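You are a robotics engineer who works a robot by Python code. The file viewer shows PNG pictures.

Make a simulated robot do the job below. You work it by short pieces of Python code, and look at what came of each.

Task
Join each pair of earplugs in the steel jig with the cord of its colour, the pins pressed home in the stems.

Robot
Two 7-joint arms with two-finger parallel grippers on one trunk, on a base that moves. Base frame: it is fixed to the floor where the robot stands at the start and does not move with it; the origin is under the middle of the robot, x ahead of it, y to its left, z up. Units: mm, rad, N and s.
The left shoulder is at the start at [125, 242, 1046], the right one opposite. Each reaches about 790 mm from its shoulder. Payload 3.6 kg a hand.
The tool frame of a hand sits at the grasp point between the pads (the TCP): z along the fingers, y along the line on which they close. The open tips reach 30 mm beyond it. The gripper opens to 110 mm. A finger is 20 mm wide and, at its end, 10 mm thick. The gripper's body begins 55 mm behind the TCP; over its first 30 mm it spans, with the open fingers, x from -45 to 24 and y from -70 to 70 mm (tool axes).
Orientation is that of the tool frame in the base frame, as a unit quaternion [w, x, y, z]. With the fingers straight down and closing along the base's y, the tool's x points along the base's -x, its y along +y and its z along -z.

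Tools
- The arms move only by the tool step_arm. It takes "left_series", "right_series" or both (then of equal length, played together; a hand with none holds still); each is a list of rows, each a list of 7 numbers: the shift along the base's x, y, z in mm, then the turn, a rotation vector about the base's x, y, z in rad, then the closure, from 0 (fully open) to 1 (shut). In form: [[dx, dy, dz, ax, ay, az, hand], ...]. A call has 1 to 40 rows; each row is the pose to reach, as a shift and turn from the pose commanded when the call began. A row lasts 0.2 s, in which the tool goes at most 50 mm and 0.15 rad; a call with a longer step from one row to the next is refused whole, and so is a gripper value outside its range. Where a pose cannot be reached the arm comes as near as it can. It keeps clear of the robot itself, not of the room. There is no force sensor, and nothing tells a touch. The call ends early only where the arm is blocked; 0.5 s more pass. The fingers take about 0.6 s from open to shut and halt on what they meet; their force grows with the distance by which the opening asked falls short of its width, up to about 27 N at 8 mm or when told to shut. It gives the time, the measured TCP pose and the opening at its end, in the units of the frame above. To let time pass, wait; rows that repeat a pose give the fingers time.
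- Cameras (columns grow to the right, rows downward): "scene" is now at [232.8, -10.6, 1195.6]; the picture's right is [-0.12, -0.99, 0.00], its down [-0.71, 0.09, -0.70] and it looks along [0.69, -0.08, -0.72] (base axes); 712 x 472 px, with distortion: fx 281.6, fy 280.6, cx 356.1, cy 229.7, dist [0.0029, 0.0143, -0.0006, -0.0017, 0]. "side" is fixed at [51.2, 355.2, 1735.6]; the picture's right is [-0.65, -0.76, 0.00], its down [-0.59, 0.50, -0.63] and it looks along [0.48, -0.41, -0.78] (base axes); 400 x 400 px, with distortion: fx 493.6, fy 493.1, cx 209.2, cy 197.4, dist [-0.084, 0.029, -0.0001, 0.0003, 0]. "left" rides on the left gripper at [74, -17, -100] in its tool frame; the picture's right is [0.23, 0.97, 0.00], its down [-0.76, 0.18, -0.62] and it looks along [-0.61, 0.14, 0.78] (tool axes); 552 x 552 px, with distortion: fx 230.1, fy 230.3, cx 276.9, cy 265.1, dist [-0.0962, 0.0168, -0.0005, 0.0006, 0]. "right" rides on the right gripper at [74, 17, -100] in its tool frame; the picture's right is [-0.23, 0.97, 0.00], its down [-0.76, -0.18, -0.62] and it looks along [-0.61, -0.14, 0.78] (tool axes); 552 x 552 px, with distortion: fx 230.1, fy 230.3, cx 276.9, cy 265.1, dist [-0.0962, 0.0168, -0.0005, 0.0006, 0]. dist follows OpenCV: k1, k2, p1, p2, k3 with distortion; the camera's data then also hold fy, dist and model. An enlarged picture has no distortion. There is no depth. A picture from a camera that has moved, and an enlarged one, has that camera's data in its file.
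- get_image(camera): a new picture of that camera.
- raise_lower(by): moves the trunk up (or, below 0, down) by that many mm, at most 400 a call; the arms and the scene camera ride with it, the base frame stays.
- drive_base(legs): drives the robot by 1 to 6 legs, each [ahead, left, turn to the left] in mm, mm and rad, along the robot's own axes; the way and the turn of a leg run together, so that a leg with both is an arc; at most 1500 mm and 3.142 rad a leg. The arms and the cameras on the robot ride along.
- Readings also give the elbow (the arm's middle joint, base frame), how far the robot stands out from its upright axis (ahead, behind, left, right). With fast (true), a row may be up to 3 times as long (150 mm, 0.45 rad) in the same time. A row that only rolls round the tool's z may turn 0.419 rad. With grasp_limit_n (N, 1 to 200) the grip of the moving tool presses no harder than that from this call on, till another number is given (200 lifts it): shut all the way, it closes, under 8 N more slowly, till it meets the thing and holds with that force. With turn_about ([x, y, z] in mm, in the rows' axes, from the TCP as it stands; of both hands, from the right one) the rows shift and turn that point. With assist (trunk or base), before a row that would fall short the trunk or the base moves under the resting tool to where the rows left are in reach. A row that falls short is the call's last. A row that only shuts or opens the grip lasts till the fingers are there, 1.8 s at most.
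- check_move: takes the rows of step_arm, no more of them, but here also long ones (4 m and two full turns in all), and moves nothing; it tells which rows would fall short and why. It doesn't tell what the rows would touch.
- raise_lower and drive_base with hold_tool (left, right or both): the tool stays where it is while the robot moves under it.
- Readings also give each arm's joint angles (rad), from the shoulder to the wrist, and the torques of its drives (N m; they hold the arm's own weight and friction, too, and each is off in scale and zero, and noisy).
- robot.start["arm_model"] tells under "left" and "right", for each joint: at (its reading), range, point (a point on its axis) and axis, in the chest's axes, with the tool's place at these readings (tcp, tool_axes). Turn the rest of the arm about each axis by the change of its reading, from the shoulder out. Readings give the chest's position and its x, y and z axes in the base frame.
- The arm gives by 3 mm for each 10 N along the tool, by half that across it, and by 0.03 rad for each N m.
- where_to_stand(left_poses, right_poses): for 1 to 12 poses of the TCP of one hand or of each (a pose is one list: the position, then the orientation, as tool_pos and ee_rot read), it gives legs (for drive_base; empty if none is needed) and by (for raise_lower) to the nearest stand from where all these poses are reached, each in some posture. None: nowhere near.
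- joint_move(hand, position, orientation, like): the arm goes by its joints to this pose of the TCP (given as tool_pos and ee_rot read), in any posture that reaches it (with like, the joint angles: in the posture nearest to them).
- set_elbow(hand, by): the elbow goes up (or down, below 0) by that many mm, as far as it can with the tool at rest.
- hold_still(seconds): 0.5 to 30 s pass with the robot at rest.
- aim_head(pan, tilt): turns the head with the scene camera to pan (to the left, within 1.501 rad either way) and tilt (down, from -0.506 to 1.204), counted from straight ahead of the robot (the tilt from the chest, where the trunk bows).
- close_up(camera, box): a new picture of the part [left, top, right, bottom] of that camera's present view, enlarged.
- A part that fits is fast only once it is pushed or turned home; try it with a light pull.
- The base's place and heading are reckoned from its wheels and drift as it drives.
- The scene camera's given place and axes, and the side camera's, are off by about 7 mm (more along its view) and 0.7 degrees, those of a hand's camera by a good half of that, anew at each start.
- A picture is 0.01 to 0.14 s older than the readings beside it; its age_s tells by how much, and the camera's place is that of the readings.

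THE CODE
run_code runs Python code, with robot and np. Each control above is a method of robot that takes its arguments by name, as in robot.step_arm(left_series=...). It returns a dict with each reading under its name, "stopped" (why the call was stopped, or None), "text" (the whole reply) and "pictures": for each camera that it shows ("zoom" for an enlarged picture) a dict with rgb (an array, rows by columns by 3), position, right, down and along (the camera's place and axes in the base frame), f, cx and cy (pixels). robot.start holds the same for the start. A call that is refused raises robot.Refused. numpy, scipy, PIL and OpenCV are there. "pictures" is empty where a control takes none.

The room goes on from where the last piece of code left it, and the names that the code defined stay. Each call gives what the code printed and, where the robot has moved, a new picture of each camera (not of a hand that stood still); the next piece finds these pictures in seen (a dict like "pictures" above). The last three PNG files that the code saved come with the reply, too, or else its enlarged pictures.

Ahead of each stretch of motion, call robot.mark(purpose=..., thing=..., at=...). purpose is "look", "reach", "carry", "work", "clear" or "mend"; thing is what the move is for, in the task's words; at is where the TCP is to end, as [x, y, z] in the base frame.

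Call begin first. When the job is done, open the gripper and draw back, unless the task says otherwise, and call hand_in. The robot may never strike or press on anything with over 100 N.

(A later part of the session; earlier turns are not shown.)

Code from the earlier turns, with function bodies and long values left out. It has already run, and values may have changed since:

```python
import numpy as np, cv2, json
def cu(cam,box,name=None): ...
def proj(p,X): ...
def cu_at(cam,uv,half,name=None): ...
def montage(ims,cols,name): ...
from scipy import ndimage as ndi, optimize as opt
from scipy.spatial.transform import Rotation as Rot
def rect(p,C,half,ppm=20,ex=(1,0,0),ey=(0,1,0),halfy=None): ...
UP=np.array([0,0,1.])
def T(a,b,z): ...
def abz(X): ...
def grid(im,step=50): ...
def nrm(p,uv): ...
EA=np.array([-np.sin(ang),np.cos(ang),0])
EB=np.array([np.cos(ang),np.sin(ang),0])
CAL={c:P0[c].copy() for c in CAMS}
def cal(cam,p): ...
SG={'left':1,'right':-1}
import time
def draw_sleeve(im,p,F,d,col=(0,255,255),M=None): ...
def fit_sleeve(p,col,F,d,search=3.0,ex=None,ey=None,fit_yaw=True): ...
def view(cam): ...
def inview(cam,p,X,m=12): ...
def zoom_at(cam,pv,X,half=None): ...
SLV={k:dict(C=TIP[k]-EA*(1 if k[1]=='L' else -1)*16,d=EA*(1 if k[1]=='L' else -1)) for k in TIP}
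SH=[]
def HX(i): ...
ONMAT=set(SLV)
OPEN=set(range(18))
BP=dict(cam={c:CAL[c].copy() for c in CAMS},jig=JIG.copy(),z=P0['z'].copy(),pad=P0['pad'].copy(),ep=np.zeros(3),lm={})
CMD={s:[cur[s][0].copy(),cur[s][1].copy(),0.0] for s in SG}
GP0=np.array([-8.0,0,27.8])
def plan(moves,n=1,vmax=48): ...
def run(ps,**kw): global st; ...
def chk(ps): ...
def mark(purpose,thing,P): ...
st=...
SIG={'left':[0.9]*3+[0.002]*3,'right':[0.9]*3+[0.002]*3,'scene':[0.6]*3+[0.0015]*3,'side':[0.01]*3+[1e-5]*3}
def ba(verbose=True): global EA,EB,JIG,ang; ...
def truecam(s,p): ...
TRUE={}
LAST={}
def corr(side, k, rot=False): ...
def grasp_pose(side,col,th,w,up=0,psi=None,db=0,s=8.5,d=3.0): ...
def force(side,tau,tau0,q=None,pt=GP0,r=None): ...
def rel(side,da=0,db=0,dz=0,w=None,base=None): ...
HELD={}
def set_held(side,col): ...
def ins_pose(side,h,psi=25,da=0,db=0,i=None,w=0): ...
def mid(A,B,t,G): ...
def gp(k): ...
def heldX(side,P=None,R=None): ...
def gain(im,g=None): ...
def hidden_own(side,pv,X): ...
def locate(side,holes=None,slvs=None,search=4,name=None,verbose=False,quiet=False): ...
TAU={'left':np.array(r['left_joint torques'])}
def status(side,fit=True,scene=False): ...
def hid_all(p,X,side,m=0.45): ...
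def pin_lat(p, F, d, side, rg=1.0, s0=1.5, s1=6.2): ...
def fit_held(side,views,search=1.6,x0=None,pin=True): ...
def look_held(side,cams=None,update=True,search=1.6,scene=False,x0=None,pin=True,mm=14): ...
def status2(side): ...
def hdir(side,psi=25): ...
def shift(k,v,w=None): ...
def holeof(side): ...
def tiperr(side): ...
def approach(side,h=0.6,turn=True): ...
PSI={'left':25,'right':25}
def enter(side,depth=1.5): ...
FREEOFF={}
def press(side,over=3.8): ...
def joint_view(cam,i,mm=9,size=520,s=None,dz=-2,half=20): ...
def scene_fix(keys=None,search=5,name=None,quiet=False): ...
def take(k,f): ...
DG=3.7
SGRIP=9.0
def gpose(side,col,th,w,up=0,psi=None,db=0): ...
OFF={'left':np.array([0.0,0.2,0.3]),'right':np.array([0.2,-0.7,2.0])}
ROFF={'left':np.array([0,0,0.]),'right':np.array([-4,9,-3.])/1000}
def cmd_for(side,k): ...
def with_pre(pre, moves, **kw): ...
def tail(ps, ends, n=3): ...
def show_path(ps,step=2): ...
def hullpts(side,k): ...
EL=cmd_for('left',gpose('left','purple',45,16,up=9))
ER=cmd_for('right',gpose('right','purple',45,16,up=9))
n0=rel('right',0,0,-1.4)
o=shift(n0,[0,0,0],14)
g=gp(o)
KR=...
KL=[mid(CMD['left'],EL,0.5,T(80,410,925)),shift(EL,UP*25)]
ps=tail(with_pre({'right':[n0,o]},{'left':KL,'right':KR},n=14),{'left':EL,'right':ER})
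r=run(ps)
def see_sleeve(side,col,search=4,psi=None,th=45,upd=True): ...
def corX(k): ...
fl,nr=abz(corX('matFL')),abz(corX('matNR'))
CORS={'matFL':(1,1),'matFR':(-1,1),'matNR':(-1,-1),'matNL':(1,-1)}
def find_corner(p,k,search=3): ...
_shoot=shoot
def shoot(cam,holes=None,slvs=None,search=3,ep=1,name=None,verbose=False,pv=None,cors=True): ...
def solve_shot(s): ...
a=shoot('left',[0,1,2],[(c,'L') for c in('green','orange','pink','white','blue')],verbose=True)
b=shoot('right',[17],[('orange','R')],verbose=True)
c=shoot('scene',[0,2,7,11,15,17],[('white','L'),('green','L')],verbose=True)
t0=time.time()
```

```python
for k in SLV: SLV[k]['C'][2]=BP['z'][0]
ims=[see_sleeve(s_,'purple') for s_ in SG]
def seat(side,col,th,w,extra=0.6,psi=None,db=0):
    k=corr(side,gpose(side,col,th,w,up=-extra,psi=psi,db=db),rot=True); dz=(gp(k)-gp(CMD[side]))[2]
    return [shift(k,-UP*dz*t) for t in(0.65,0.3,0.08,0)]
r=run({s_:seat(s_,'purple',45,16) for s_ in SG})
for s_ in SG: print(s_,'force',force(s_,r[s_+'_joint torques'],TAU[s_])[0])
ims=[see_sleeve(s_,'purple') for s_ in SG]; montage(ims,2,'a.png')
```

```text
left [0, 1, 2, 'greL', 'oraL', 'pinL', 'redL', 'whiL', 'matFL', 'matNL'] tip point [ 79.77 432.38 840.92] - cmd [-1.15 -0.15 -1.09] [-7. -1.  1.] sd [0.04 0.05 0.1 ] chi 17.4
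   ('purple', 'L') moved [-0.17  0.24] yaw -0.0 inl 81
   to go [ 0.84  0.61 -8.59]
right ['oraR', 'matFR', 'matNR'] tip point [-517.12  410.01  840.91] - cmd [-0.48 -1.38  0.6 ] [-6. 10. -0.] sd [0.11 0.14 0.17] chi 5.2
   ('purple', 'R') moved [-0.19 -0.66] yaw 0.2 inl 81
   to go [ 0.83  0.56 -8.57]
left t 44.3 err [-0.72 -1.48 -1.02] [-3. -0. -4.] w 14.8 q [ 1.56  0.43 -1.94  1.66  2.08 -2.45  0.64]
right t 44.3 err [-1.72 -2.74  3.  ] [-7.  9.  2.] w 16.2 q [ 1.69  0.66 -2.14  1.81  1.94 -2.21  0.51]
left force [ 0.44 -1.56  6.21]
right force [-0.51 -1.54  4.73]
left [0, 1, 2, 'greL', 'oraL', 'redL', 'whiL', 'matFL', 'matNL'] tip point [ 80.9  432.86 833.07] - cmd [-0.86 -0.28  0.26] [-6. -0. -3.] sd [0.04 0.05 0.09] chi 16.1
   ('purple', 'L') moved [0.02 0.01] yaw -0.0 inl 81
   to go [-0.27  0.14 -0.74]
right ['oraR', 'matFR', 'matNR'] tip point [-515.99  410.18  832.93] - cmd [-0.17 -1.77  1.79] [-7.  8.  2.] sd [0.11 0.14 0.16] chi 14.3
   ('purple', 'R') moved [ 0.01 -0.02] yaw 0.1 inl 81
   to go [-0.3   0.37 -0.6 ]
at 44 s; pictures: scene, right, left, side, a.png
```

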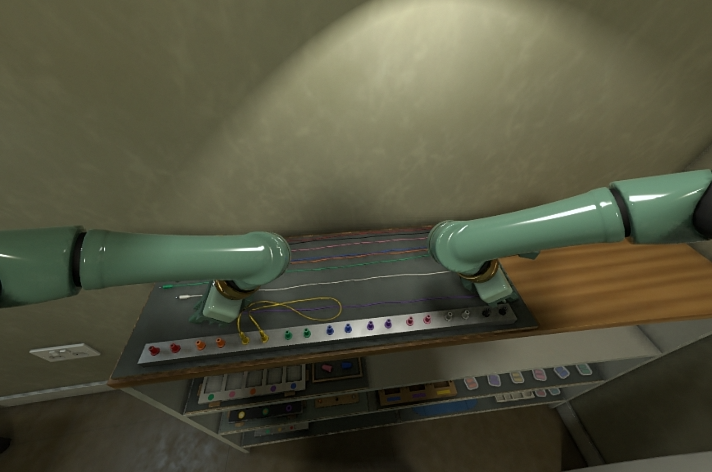

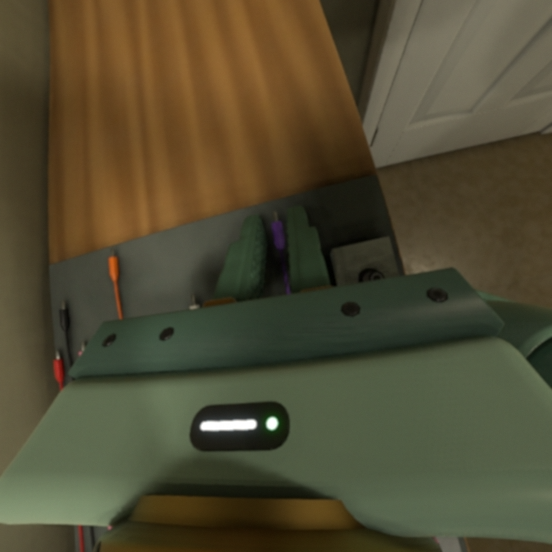

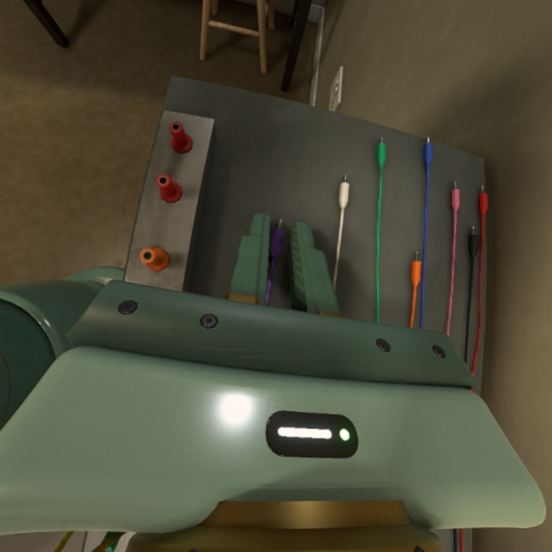

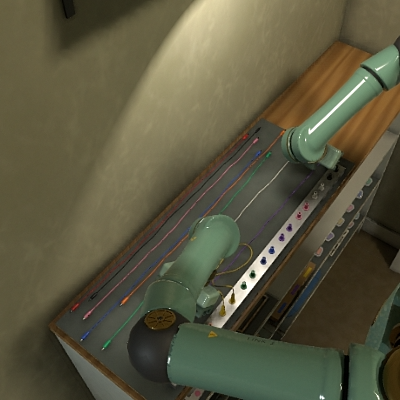

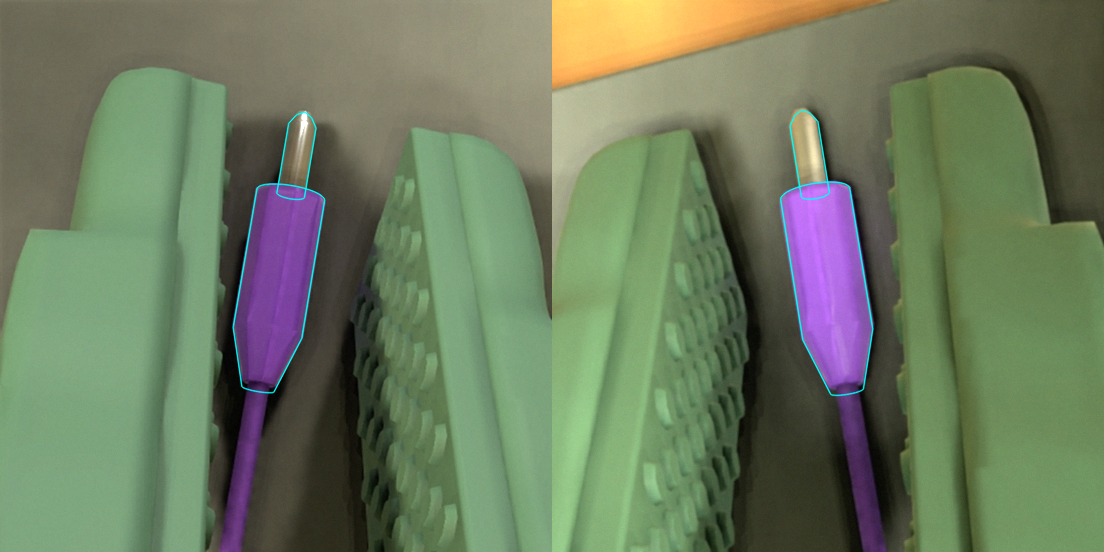

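```python
DG=3.05
OFF={'left':np.array([-0.5,0.1,-0.5]),'right':np.array([-0.3,-0.9,1.0])}; ROFF={'left':np.array([-3,0,1.])/1000,'right':np.array([-4,9,-3.])/1000}
def shut_rows(lift):
    pre={}
    for s_,z in lift.items():
        a=rel(s_,0,0,z); pre[s_]=[shift(a,[0,0,0],0)]*4
    return pre
for s_ in SG: set_held(s_,'purple')
EL=cmd_for('left',ins_pose('left',4)); ER=cmd_for('right',ins_pose('right',42,da=-65,db=22))
pre=shut_rows({'left':1.0,'right':0.9}); A=pre['left'][-1];B=pre['right'][-1]; gl,gr=gp(A),gp(B)
KL=[mid(A,EL,0.0,gl+T(0,0,15)),mid(A,EL,0.25,T(55,440,935)),mid(A,EL,0.55,T(-40,440,980)),mid(A,EL,0.85,T(-165,415,970)),mid(A,EL,1,gp(EL)+T(0,3,50)),shift(EL,UP*18)]
KR=[mid(B,ER,0.0,gr+T(0,0,15)),mid(B,ER,0.25,gr+T(15,10,70)),mid(B,ER,0.7,gp(ER)+T(-90,30,10)),ER]
ps=tail(with_pre(pre,{'left':KL,'right':KR},n=18,vmax=42),{'left':EL,'right':ER})
print(len(ps['left']),chk(ps)); show_path(ps,3)
```

```text
left held F [-1.73  0.   34.09] theta 45.0
right held F [-1.26  0.   34.38] theta 45.1
25 every row is in reach
0 (array([ 82., 433., 834.]), 'maxb', np.float64(488.0)) (array([-516.,  412.,  832.]), 'maxb', np.float64(473.0))
3 (array([ 82., 433., 834.]), 'maxb', np.float64(488.0)) (array([-516.,  412.,  832.]), 'maxb', np.float64(473.0))
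6 (array([ 74., 436., 897.]), 'maxb', np.float64(490.0)) (array([-512.,  415.,  878.]), 'maxb', np.float64(476.0))
9 (array([ 39., 442., 950.]), 'maxb', np.float64(495.0)) (array([-496.,  423.,  907.]), 'maxb', np.float64(480.0))
12 (array([-31., 441., 980.]), 'maxb', np.float64(491.0)) (array([-464.,  423.,  923.]), 'maxb', np.float64(475.0))
15 (array([-112.,  426.,  976.]), 'maxb', np.float64(469.0)) (array([-422.,  419.,  931.]), 'maxb', np.float64(465.0))
18 (array([-204.,  393.,  958.]), 'maxb', np.float64(427.0)) (array([-372.,  406.,  929.]), 'maxb', np.float64(444.0))
21 (array([-229.,  365.,  902.]), 'maxb', np.float64(396.0)) (array([-326.,  388.,  921.]), 'maxb', np.float64(419.0))
24 (array([-229.,  365.,  884.]), 'maxb', np.float64(396.0)) (array([-326.,  388.,  921.]), 'maxb', np.float64(419.0))
at 44 s; pictures: scene, side
```

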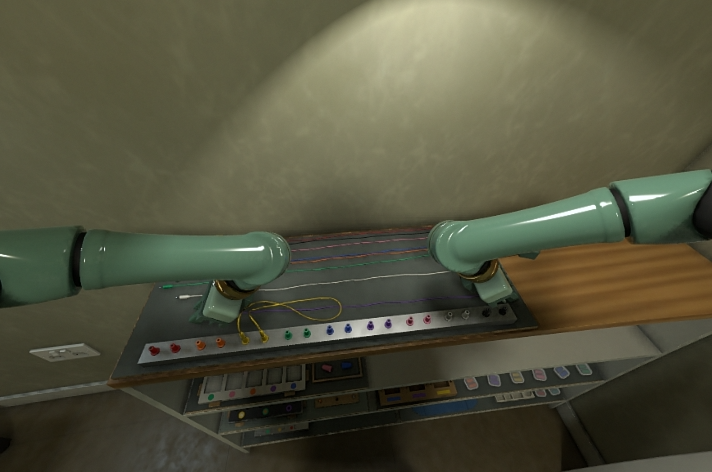

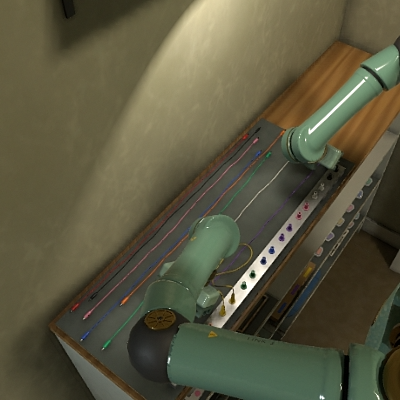

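```python
def shut(lift):
    ps={}
    for s_,z in lift.items():
        a=rel(s_,0,0,z); ps[s_]=[a,shift(a,[0,0,0],0)]
    r=run(ps); return all(4.0<r[s_+'_width']<6.5 for s_ in lift)
mark('reach','ends of the purple cord',CMD['left'][0])
if shut({'left':1.0,'right':0.9}):
    ps=tail(plan({'left':KL,'right':KR},n=18,vmax=42),{'left':EL,'right':ER})
    mark('carry','purple cord',EL[0]); r=run(ps); TAU['left']=np.array(r['left_joint torques'])
    locate('left',slvs=[]);locate('right',slvs=[])
    ims=look_held('left')+look_held('right'); montage(ims,4,'a.png')
```

```text
left t 45.3 err [-0.94 -1.43 -2.12] [-7.  2. -2.] w 4.9 q [ 1.56  0.43 -1.94  1.66  2.08 -2.45  0.65]
right t 45.3 err [-1.38 -1.02  0.9 ] [-4.  9.  1.] w 4.6 q [ 1.7   0.66 -2.14  1.81  1.94 -2.21  0.51]
left t 49.9 err [-1.13 -0.28 -1.08] [ 3.  4. -0.] w 4.9 q [ 0.97  0.5  -1.32  2.17  1.   -1.26  0.76]
right t 49.9 err [-2.   -1.3   1.02] [-1. 12. -6.] w 4.7 q [ 1.37  1.28 -1.59  2.29  1.54 -0.69  0.04]
left [7, 8, 9, 14, 15] tip point [-229.04  365.07  882.73] - cmd [ 0.12 -0.03 -1.61] [1. 7. 3.] sd [0.03 0.09 0.06] chi 2.9
right [11, 12, 13, 14, 15] tip point [-328.35  386.98  922.29] - cmd [-2.09 -1.18  0.91] [-3. 12. -7.] sd [0.06 0.13 0.12] chi 3.8
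left in hand: along 0.09 out -0.14 y 0.02 pitch 0.001 yaw -0.001 pts [5, 71] pin [(np.float64(-0.04), 1, 0.16), (np.float64(0.01), 2, 0.29)]
   tip - hole [ 0.62 -0.14  2.8 ] lean (a,b) [ 7. -5.] theta 45.0
right in hand: along 0.31 out -0.74 y -0.07 pitch 0.028 yaw -0.007 pts [5, 35] pin [(np.float64(-0.08), 1, 0.13), (np.float64(-0.01), 2, 0.15)]
   tip - hole [-66.56  22.    41.6 ] lean (a,b) [-25.  -6.] theta 43.5
at 50 s; pictures: scene, right, left, side, a.png
```

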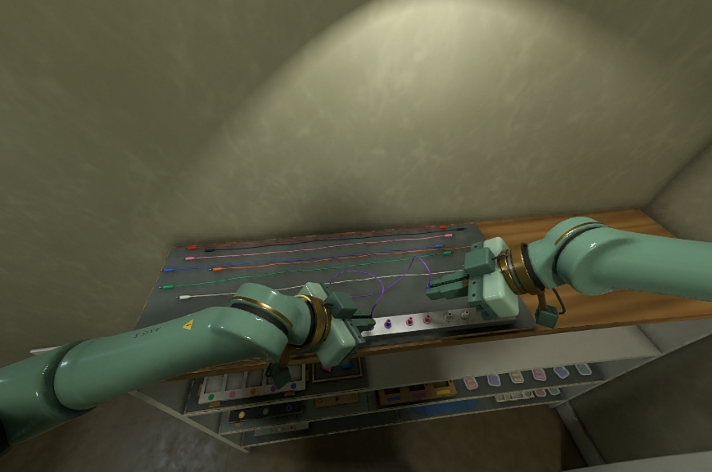

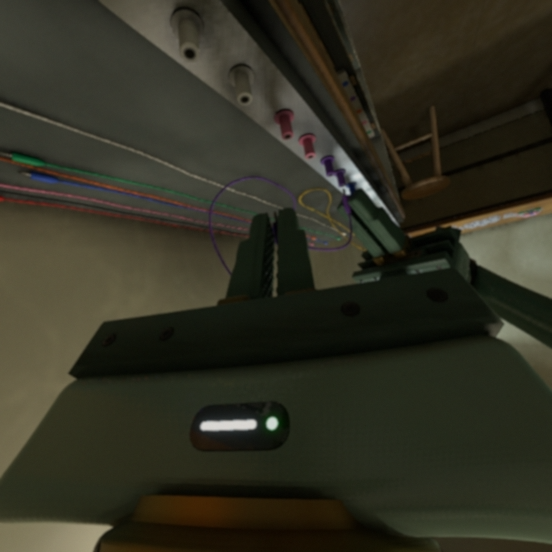

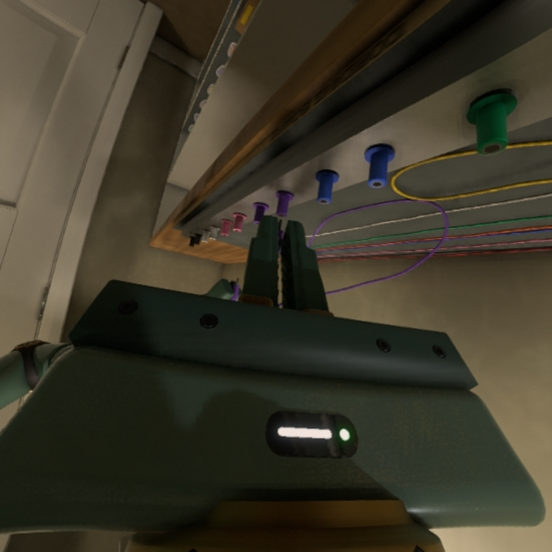

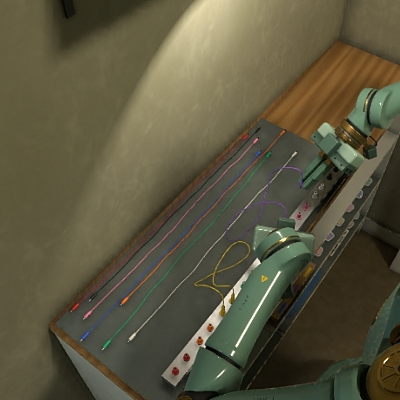

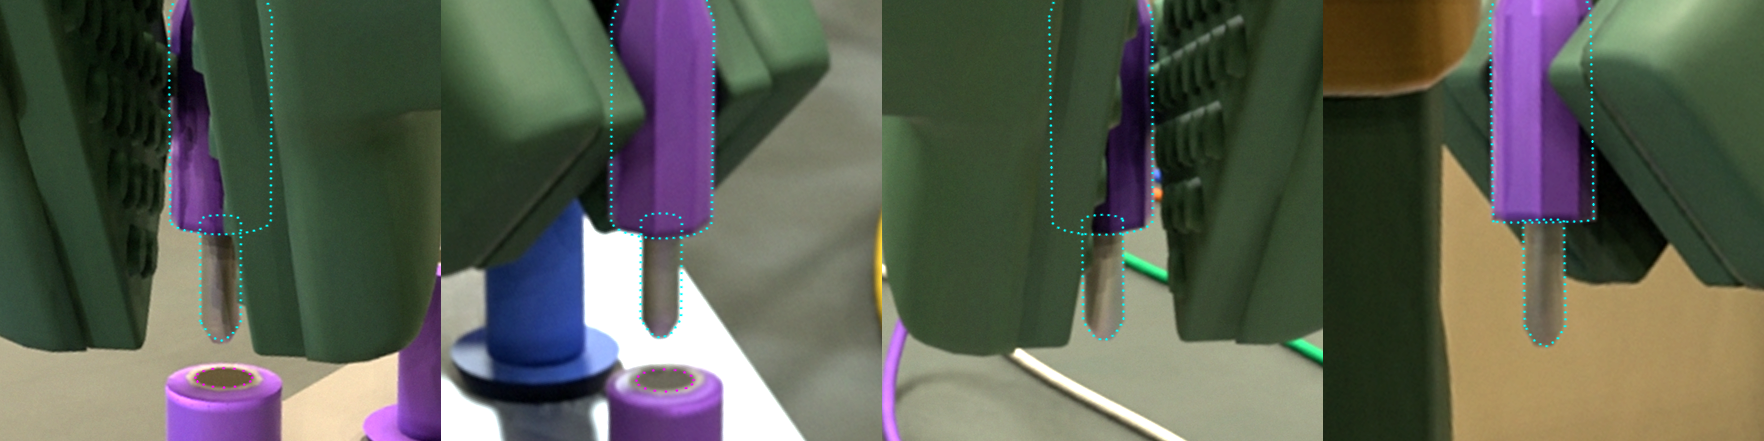

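```python
mark('work','left pin of the purple cord into its stem',ins_pose('left',-8.7)[0])
enter('left'); ims=status('left'); montage(ims,3,'a.png')
```

```text
left t 50.7 err [-1.22 -1.39 -1.18] [ 3.  4. -0.] w 4.9 q [ 0.96  0.5  -1.32  2.15  0.99 -1.25  0.75]
   force [ 1.75 -1.04  1.66]
left [7, 8, 9, 14] tip point [-229.92  365.36  878.85] - cmd [-0.14  0.13 -0.39] [1. 6. 2.] sd [0.03 0.09 0.05] chi 2.2
right [11, 12, 13, 14, 15] tip point [-328.06  386.82  922.52] - cmd [-1.8  -1.34  1.13] [-3. 12. -7.] sd [0.06 0.13 0.12] chi 4.0
left in hand: along -0.05 out 0.06 y 0.00 pitch -0.002 yaw -0.000 pts [5, 70] pin [(np.float64(-0.04), 1, 0.18), (np.float64(0.01), 2, 0.36)]
   tip - hole [-0.26  0.15 -1.03] lean (a,b) [ 4. -4.] theta 45.1
at 51 s; pictures: scene, left, side, a.png
```

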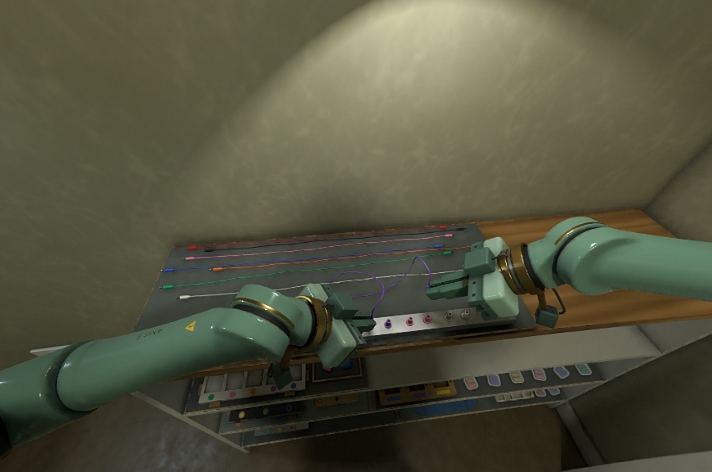

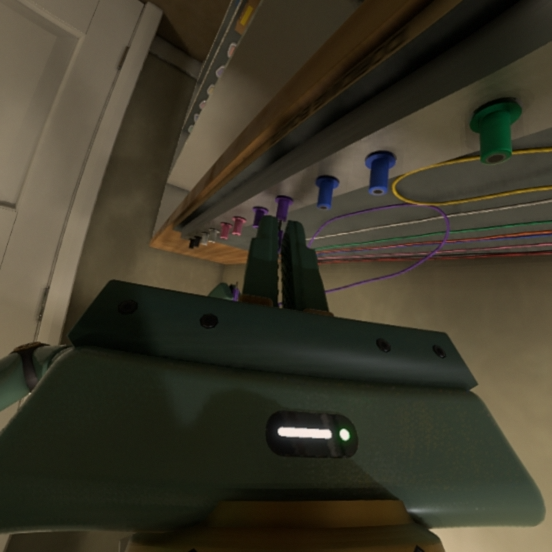

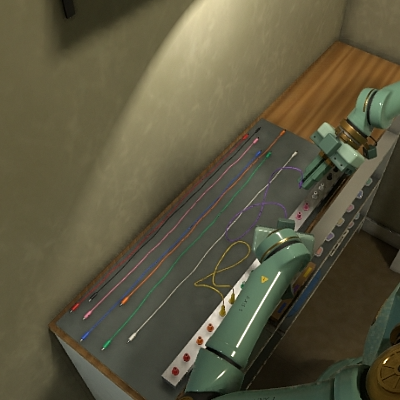

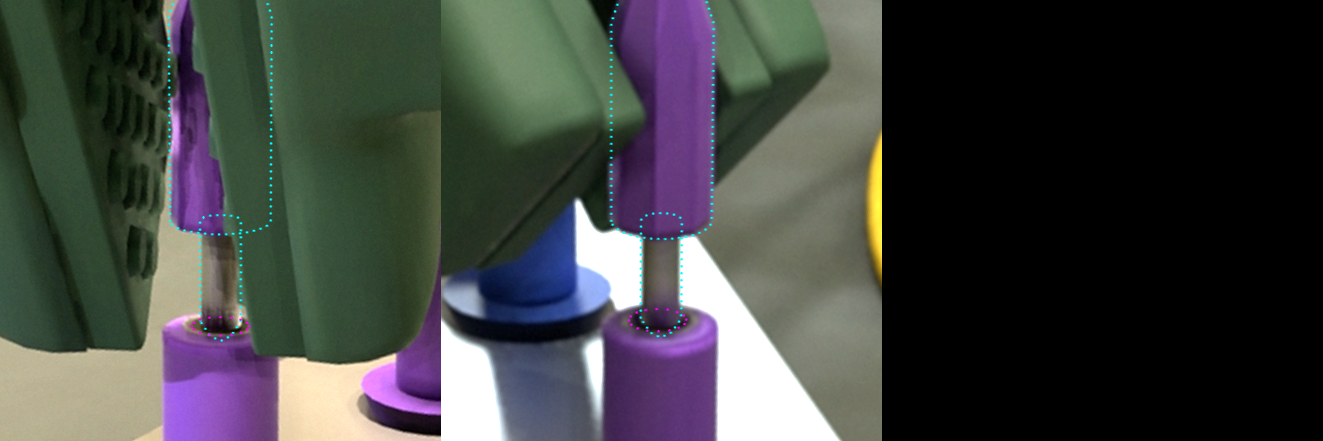

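```python
def press(side,over=3.8,ff=(0,0.3)):
    e=tiperr(side); z=8.9+e[2]+over
    r=run({side:[rel(side,-e[0]*min(1,2*t)+ff[0]*t,-e[1]*min(1,2*t)+ff[1]*t,-z*t) for t in(0.15,0.35,0.55,0.75,0.9,1)]}); print('   force',force(side,r[side+'_joint torques'],TAU[side])[0])
def offz(side): P,R=TRUE[side]; return abz(P+R@GP0-gp(CMD[side]))
FREEOFF['left']=offz('left')[2]-0.3
press('left'); ims=status2('left'); montage(ims,2,'a.png')
```

```text
left t 52.0 err [-0.74 -0.25  3.59] [-5. -7. -2.] w 4.9 q [ 0.94  0.5  -1.32  2.14  0.96 -1.21  0.72]
   force [-0.32 -0.56  8.75]
left [7, 8, 9] tip point [-229.61  365.43  871.23] - cmd [-0.09  0.05  3.67] [-5. -6.  2.] sd [0.04 0.1  0.07] chi 1.4
   tip - hole [-0.14  0.32 -8.64]
at 52 s; pictures: scene, left, side, a.png
```

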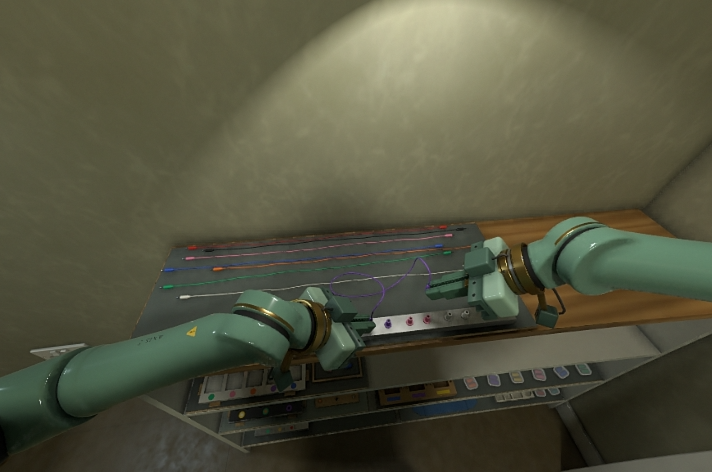

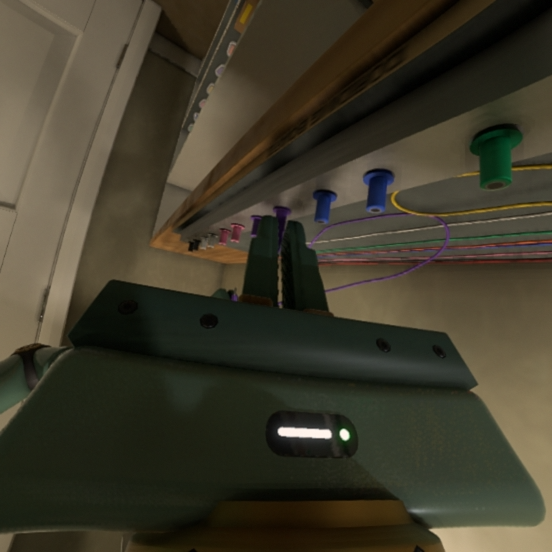

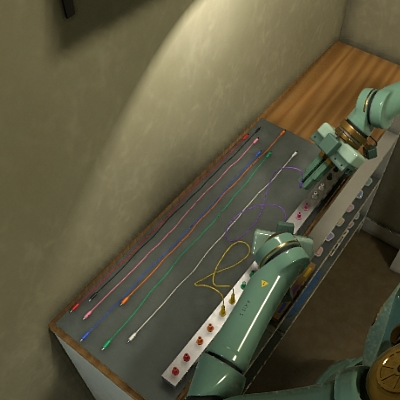

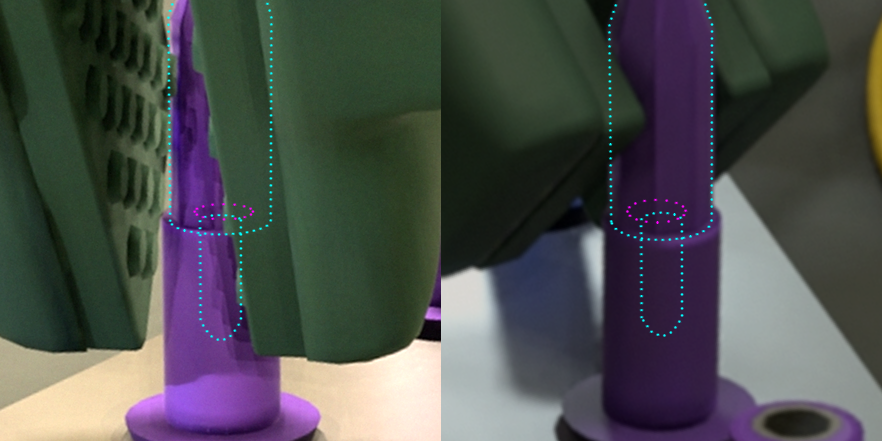

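```python
def pull(side,extra=1.6):
    z0=tiperr(side)[2]; z=offz(side)[2]-FREEOFF[side]+extra
    mark('work','light pull on the %s pin of the %s cord'%(side,HELD[side]['col']),CMD[side][0]+UP*z)
    r=run({side:[rel(side,0,0,z*t) for t in(0.45,0.8,1)]}); F=force(side,r[side+'_joint torques'],TAU[side])[0]; ims=status2(side)
    dz=tiperr(side)[2]-z0; print('   pull force',F,'rose by',round(dz,2)); return dz<0.5,ims
def release_rows(side):
    z=offz(side)[2]-FREEOFF[side]; n0=rel(side,0,0,z); return [n0,shift(n0,[0,0,0],14)]
def swap(watch=(70,5,40),wpsi=None):
    # left lets go and draws back; right comes over its hole
    OPEN.discard(holeof('left')); pre=release_rows('left'); o=pre[-1]
    K=[shift(o,hdir('left',PSI['left'])*11+UP*14),shift(o,T(*watch))]
    E=ins_pose('right',3.5,psi=PSI['right']); Ec=corr('right',E,rot=True); Ec=shift(Ec,T(*(offz('right')-OFF['right']))*0.7)
    ps=tail(with_pre({'left':pre},{'left':K,'right':[shift(Ec,T(-10,4,30)),shift(Ec,UP*14)]},n=6),{'left':K[-1],'right':Ec})
    t=chk(ps)
    if 'every row' not in t: print('NOT MOVED',t); return None
    mark('carry','right pin of the %s cord'%HELD['right']['col'],Ec[0]); r=run(ps); TAU['right']=np.array(r['right_joint torques']); HELD.pop('left')
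    return status('right')
ok,ims=pull('left')
if ok: ims=ims+(swap() or [])
montage(ims,4,'a.png')
```

```text
left t 52.7 err [-1.    0.   -1.96] [1. 5. 1.] w 4.9 q [ 0.95  0.5  -1.33  2.14  0.97 -1.23  0.73]
left [7, 8, 9] tip point [-229.72  365.52  871.22] - cmd [-0.2   0.14 -2.3 ] [0. 4. 1.] sd [0.04 0.1  0.07] chi 7.1
   tip - hole [-0.08  0.32 -8.66]
   pull force [ 2.44 -2.99  0.77] rose by -0.02
left t 55.2 err [-0.95 -0.94 -1.75] [ 3.  4. -0.] w 14.3 q [ 1.01  0.74 -1.25  2.29  1.16 -1.18  0.65]
right t 55.2 err [-1.94 -1.75  2.01] [-3. 11. -3.] w 4.7 q [ 1.2   1.08 -1.57  2.32  1.08 -0.71  0.43]
right [12, 13, 14] tip point [-262.58  365.22  884.69] - cmd [-1.19 -0.64  1.46] [-4. 10. -2.] sd [0.04 0.1  0.07] chi 5.2
left [6, 7, 8, 9] tip point [-159.75  370.69  909.31] - cmd [-0.23  0.31 -2.59] [1. 4. 2.] sd [0.09 0.15 0.12] chi 4.2
right in hand: along -0.05 out 0.10 y 0.00 pitch -0.023 yaw -0.000 pts [5, 71] pin [(np.float64(-0.08), 1, 0.09), (np.float64(-0.01), 2, 0.08)]
   tip - hole [-0.13  0.46  4.06] lean (a,b) [19. 10.] theta 44.8
at 55 s; pictures: scene, right, left, side, a.png
```

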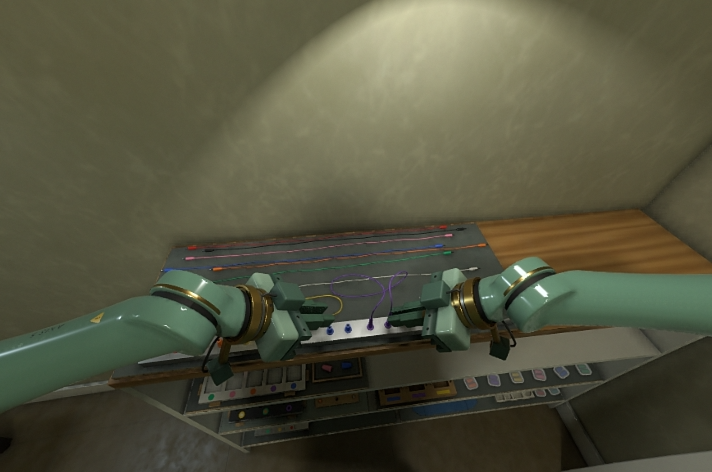

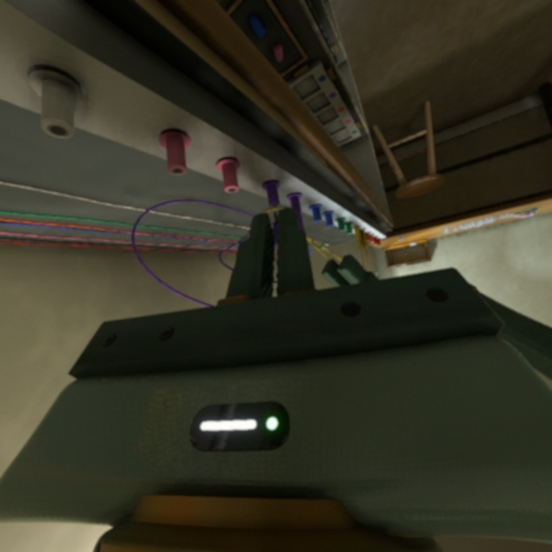

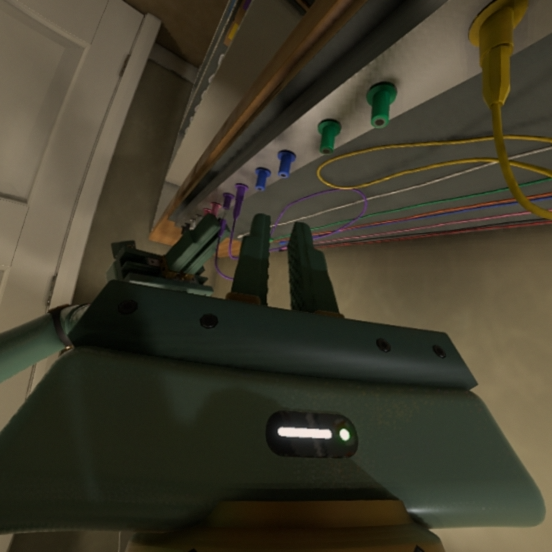

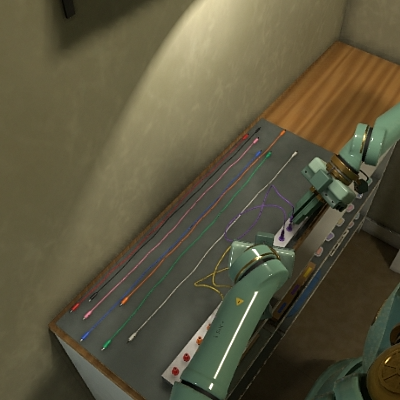

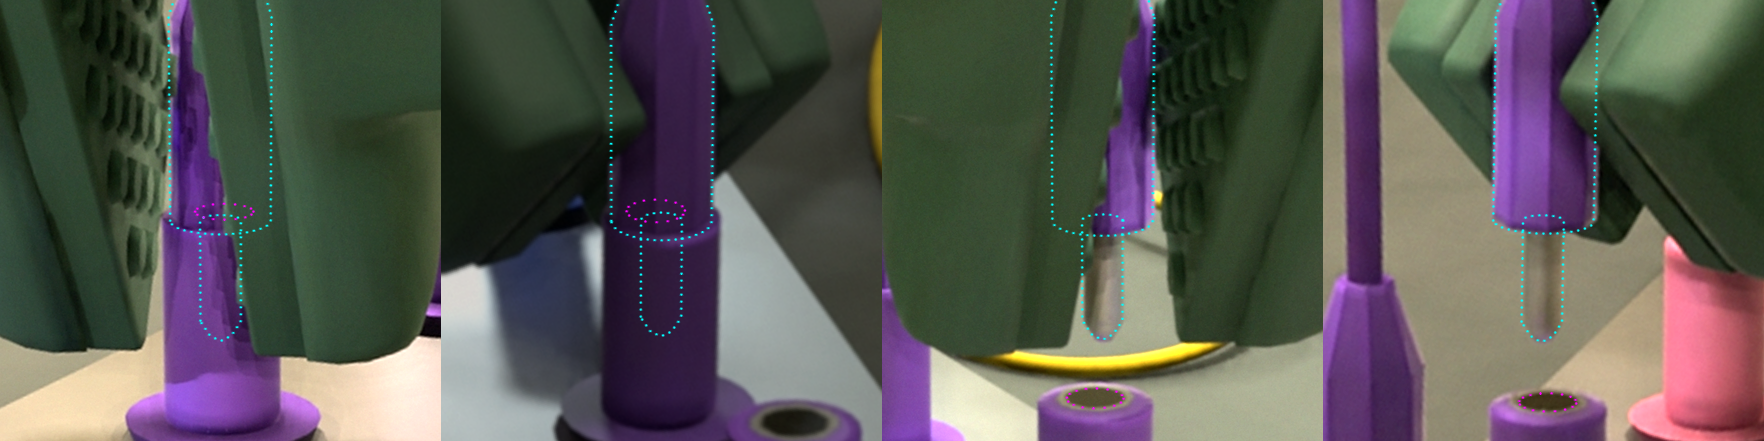

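```python
def enter(side,depth=1.4):
    e=tiperr(side); F,d=heldX(side,*TRUE[side]); w=np.cross(d,-UP); w=w*(np.linalg.norm(w)>0.012)
    P,R,h=CMD[side]; tipt=HELD[side]['F']+8*HELD[side]['d']; R2=Rot.from_rotvec(w).as_matrix()@R
    k=(P+R@tipt-R2@tipt+T(-e[0],-e[1],0),R2,h); z=e[2]+depth+0.9
    r=run({side:[shift(k,-UP*z*t) for t in(0.08,0.35,0.7,1)]}); F=force(side,r[side+'_joint torques'],TAU[side])[0]; print('   force',F); return F
def insert(side,ff=None):
    ims=[]; e=tiperr(side)
    mark('work','%s pin of the %s cord into its stem'%(side,HELD[side]['col']),ins_pose(side,-8.7,psi=PSI[side])[0])
    if np.hypot(e[0],e[1])>1.5 and e[2]>1.8:
        approach(side,0.8); ims=status(side); TAU[side]=np.array(st[side+'_joint torques']); e=tiperr(side)
    if np.hypot(e[0],e[1])>2.2: print('HALT far off'); return False,ims
    F=enter(side); ims=status(side); e=tiperr(side)
    if np.hypot(e[0],e[1])>0.8 or e[2]>-0.6 or F[2]>6: print('HALT at entry'); return False,ims
    FREEOFF[side]=offz(side)[2]-0.3
    press(side,ff=ff or ((0,0.3) if side=='left' else (0,0.6))); ims=ims[1:]+status2(side); e=tiperr(side); dfl=offz(side)[2]-FREEOFF[side]; print('   deflection',round(dfl,2))
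    if e[2]>-8.45 or dfl<3.0: print('HALT at press'); return False,ims
    ok,im2=pull(side,3.0); return ok,ims+im2[1:]
def release_rows(side):
    z=offz(side)[2]-FREEOFF[side]+min(0,-8.6-tiperr(side)[2]); n0=rel(side,0,0,z); return [n0,shift(n0,[0,0,0],14)]
ok,ims=insert('right'); print(ok); montage(ims,4,'a.png')
```

```text
right t 56.3 err [-1.25 -2.43  1.92] [-5. 17. -1.] w 4.7 q [ 1.23  1.07 -1.61  2.32  1.06 -0.71  0.46]
   force [0.84 1.61 1.68]
right [12, 13, 14] tip point [-262.14  364.57  879.  ] - cmd [-1.21 -1.01  2.12] [-7. 16. -3.] sd [0.04 0.1  0.07] chi 0.5
left [6, 7, 8, 9] tip point [-159.79  370.71  909.39] - cmd [-0.27  0.34 -2.52] [1. 4. 1.] sd [0.09 0.15 0.12] chi 4.5
right in hand: along 0.01 out 0.05 y 0.02 pitch 0.005 yaw -0.000 pts [5, 74] pin [(np.float64(-0.08), 1, 0.14), (np.float64(-0.01), 2, 0.16)]
   tip - hole [-0.04 -0.39 -1.66] lean (a,b) [1. 1.] theta 44.5
right t 57.7 err [-1.25 -2.18  4.46] [-5. 22. -1.] w 4.7 q [ 1.2   1.07 -1.61  2.3   1.04 -0.69  0.44]
   force [-0.22 -0.48 10.06]
right [12, 13] tip point [-261.93  364.9   871.67] - cmd [-1.05 -1.66  5.83] [-7. 21. -2.] sd [0.18 0.22 0.13] chi 1.3
   tip - hole [ 0.27 -0.04 -8.99]
   deflection 4.01
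right t 58.5 err [-1.36 -1.69 -1.15] [ 3. 10.  1.] w 4.7 q [ 1.22  1.06 -1.61  2.3   1.06 -0.71  0.45]
right [12, 13, 14] tip point [-262.    364.99  872.05] - cmd [-1.12 -1.58 -0.8 ] [ 0. 11. -1.] sd [0.04 0.09 0.07] chi 5.4
   tip - hole [ 0.03 -0.09 -8.61]
   pull force [ 0.89 -0.44 -3.43] rose by 0.38
True
at 59 s; pictures: scene, right, side, a.png
```

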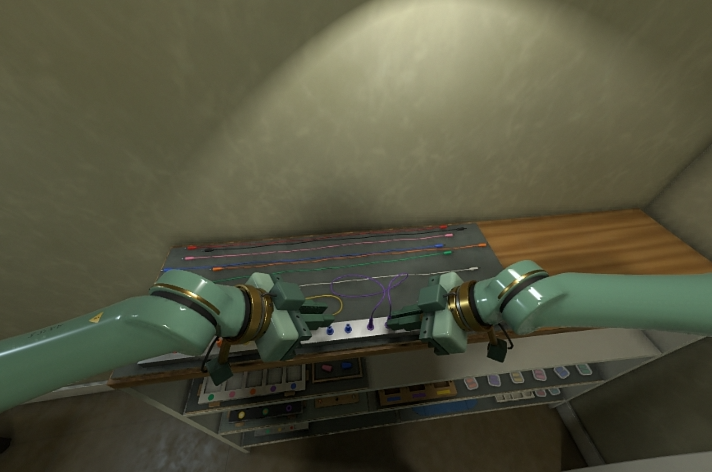

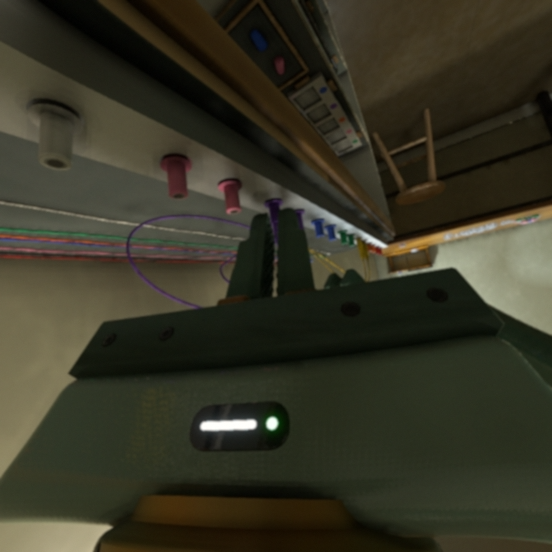

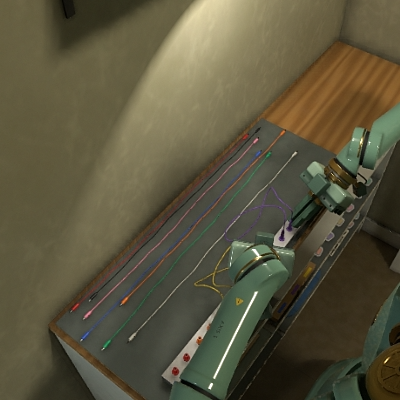

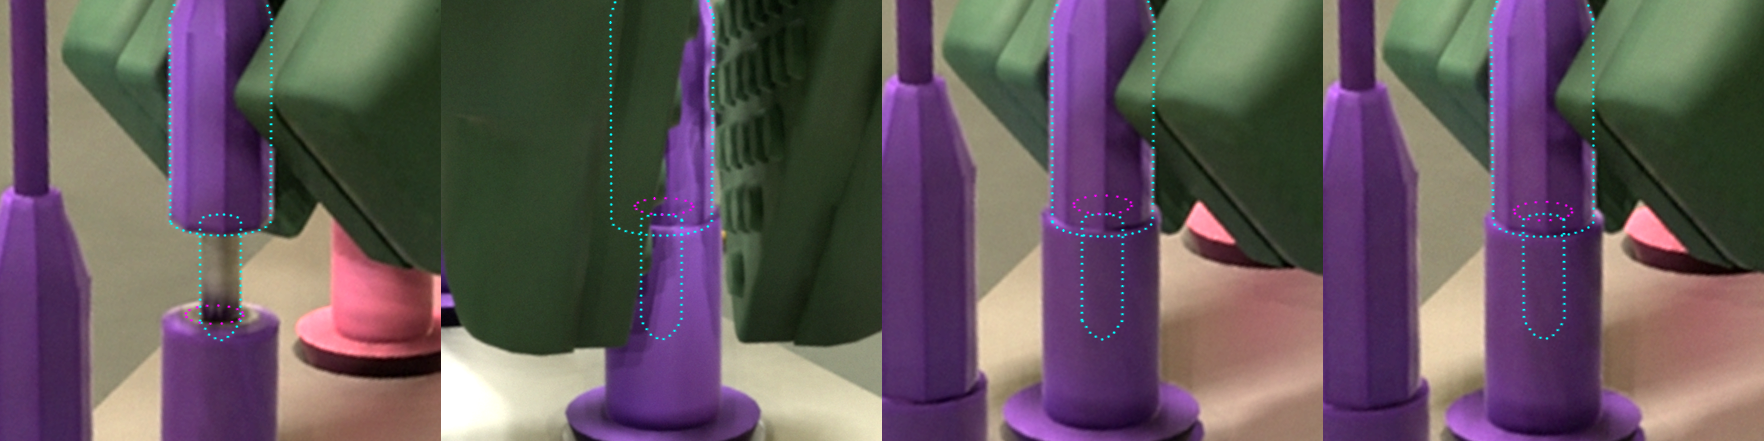

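```python
o=scene_fix([('white','L'),('white','R'),('green','L'),('green','R')])
def top(cam='side',z=832,name=None):
    pv=view(cam); box={'side':[90,100,370,380],'scene':[140,190,540,400]}[cam]
    p=cal(cam,cu(cam,box)); return grid(gain(rect(p,T(-175,480,z),400,1.6,-EA,-EB,halfy=170)),80)
a=gain(cu('side',[170,150,310,320])['rgb']); b=gain(cu('scene',[290,245,450,345])['rgb'])
montage([cv2.resize(a,(600,600)),b],2,'a.png')
```

```text
scene ['oraL', 'pinL', 'redL', 'matFL', 'matFR', 'matNL'] [-0.17 -0.02  0.05] chi 7.8
('white', 'L') moved [-4.02  5.87] yaw -0.8 inl 29
('white', 'R') moved [-0.16  0.23] yaw -0.4 inl 81
('green', 'L') moved [ 4.96 -4.91] yaw -15.7 inl 56
('green', 'R') moved [0.07 0.05] yaw -0.1 inl 81
at 59 s; pictures: a.png
```

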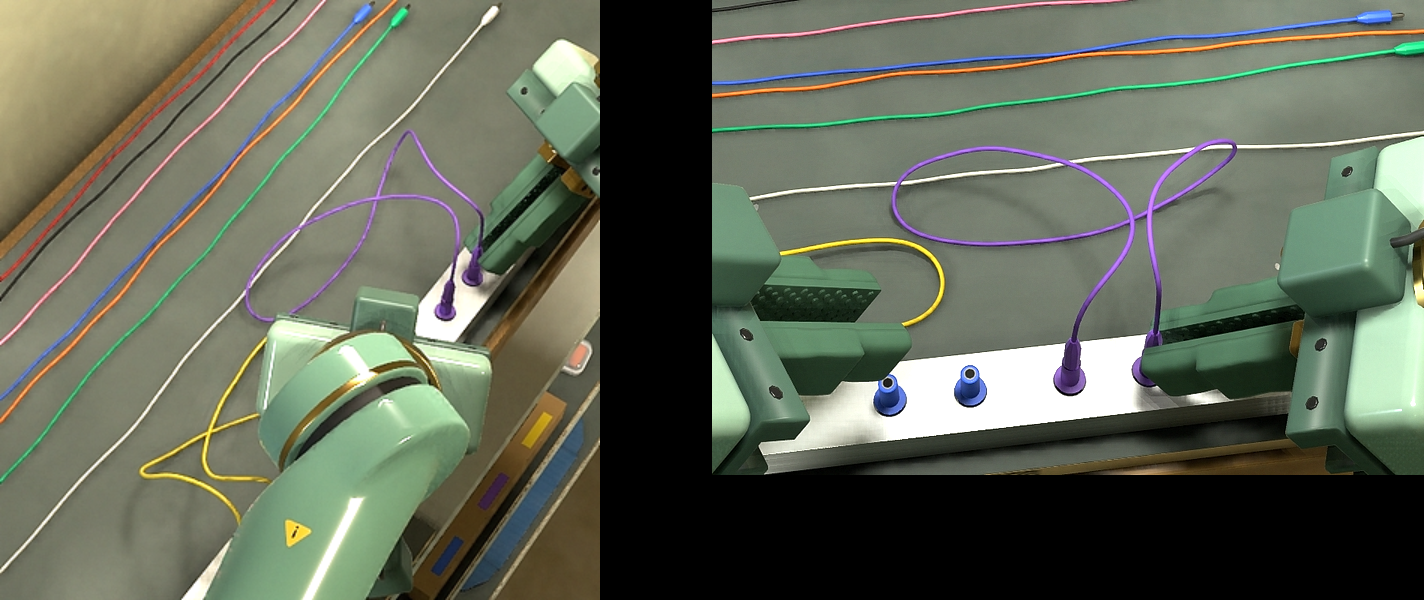

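```python
def travel_keys(side,A,E,zc,start=None):
    # from pose A over the arches at height zc to 25 mm above the end pose E
    g0=gp(start or A); g1=gp(E); a0,a1=abz(g0),abz(g1); D=abs(a1[0]-a0[0]); sg=np.sign(a1[0]-a0[0]); K=[start] if start else []
    if D>170:
        K+=[mid(A,E,0.1,T(a0[0]+sg*35,a0[1]+3,zc-15)),mid(A,E,0.5,T((a0[0]+a1[0])/2,a0[1]*0.6+a1[1]*0.4,zc)),mid(A,E,0.92,T(a1[0]-sg*25,a0[1]*0.1+a1[1]*0.9,zc-45))]
    else: K+=[mid(A,E,0.55,T((a0[0]+a1[0])/2,(a0[1]+a1[1])/2,max(a0[2]+15,zc-25)))]
    return K+[shift(E,UP*25)]
def to_next(col,gl,gr,zl=975,zr=965,dry=False,n=12):
    EL=cmd_for('left',gpose('left',col,**gl)); ER=cmd_for('right',gpose('right',col,**gr))
    pre=release_rows('right'); o=pre[-1]
    KR=travel_keys('right',o,ER,zr,start=shift(o,hdir('right',PSI['right'])*11+UP*14)); KL=travel_keys('left',CMD['left'],EL,zl)
    ps=tail(with_pre({'right':pre},{'left':KL,'right':KR},n=n),{'left':EL,'right':ER}); t=chk(ps)
    mb={s:max(np.array([abz(x) for x in hullpts(s,p)]).max(0)[1] for p in ps[s]).round(1) for s in SG}; print(len(ps['left']),t,'max b',mb)
    if dry or 'every row' not in t or max(mb.values())>629: show_path(ps,3); return None
    OPEN.discard(holeof('right')); HELD.clear()
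    mark('reach','ends of the %s cord'%col,ER[0]); r=run(ps)
    for s_ in SG: TAU[s_]=np.array(r[s_+'_joint torques'])
    return [see_sleeve(s_,col,th=g['th'],psi=g.get('psi')) for s_,g in(('left',gl),('right',gr))]
g=dict(th=45,w=16,up=9)
ims=to_next('white',g,g)
if ims: montage(ims,2,'a.png')
```

```text
20 every row is in reach max b {'left': np.float64(533.6), 'right': np.float64(533.7)}
left t 63.2 err [-0.57 -0.35 -2.  ] [2. 0. 1.] w 15.4 q [ 1.53  0.48 -1.85  1.49  1.97 -2.42  0.42]
right t 63.2 err [-2.65 -2.61 -0.57] [-4. 14.  2.] w 16.3 q [ 1.69  0.47 -2.1   1.54  1.95 -2.15  0.32]
left [0, 1, 2, 'bluL', 'greL', 'pinL', 'redL', 'matFL', 'matNL'] tip point [122.78 477.56 841.55] - cmd [-1.25  0.41 -0.93] [0. 1. 0.] sd [0.05 0.07 0.05] chi 18.9
   ('white', 'L') moved [-0.15  0.08] yaw -0.1 inl 82
   to go [ 0.6  -0.24 -8.57]
right [16, 17, 'oraR', 'redR', 'matFR'] tip point [-474.65  476.52  840.86] - cmd [-0.59 -1.36 -0.12] [-3. 14.  1.] sd [0.05 0.12 0.07] chi 8.8
   ('white', 'R') moved [0.17 0.15] yaw -0.6 inl 82
   to go [ 0.46  0.62 -7.88]
at 63 s; pictures: scene, right, left, side, a.png
```

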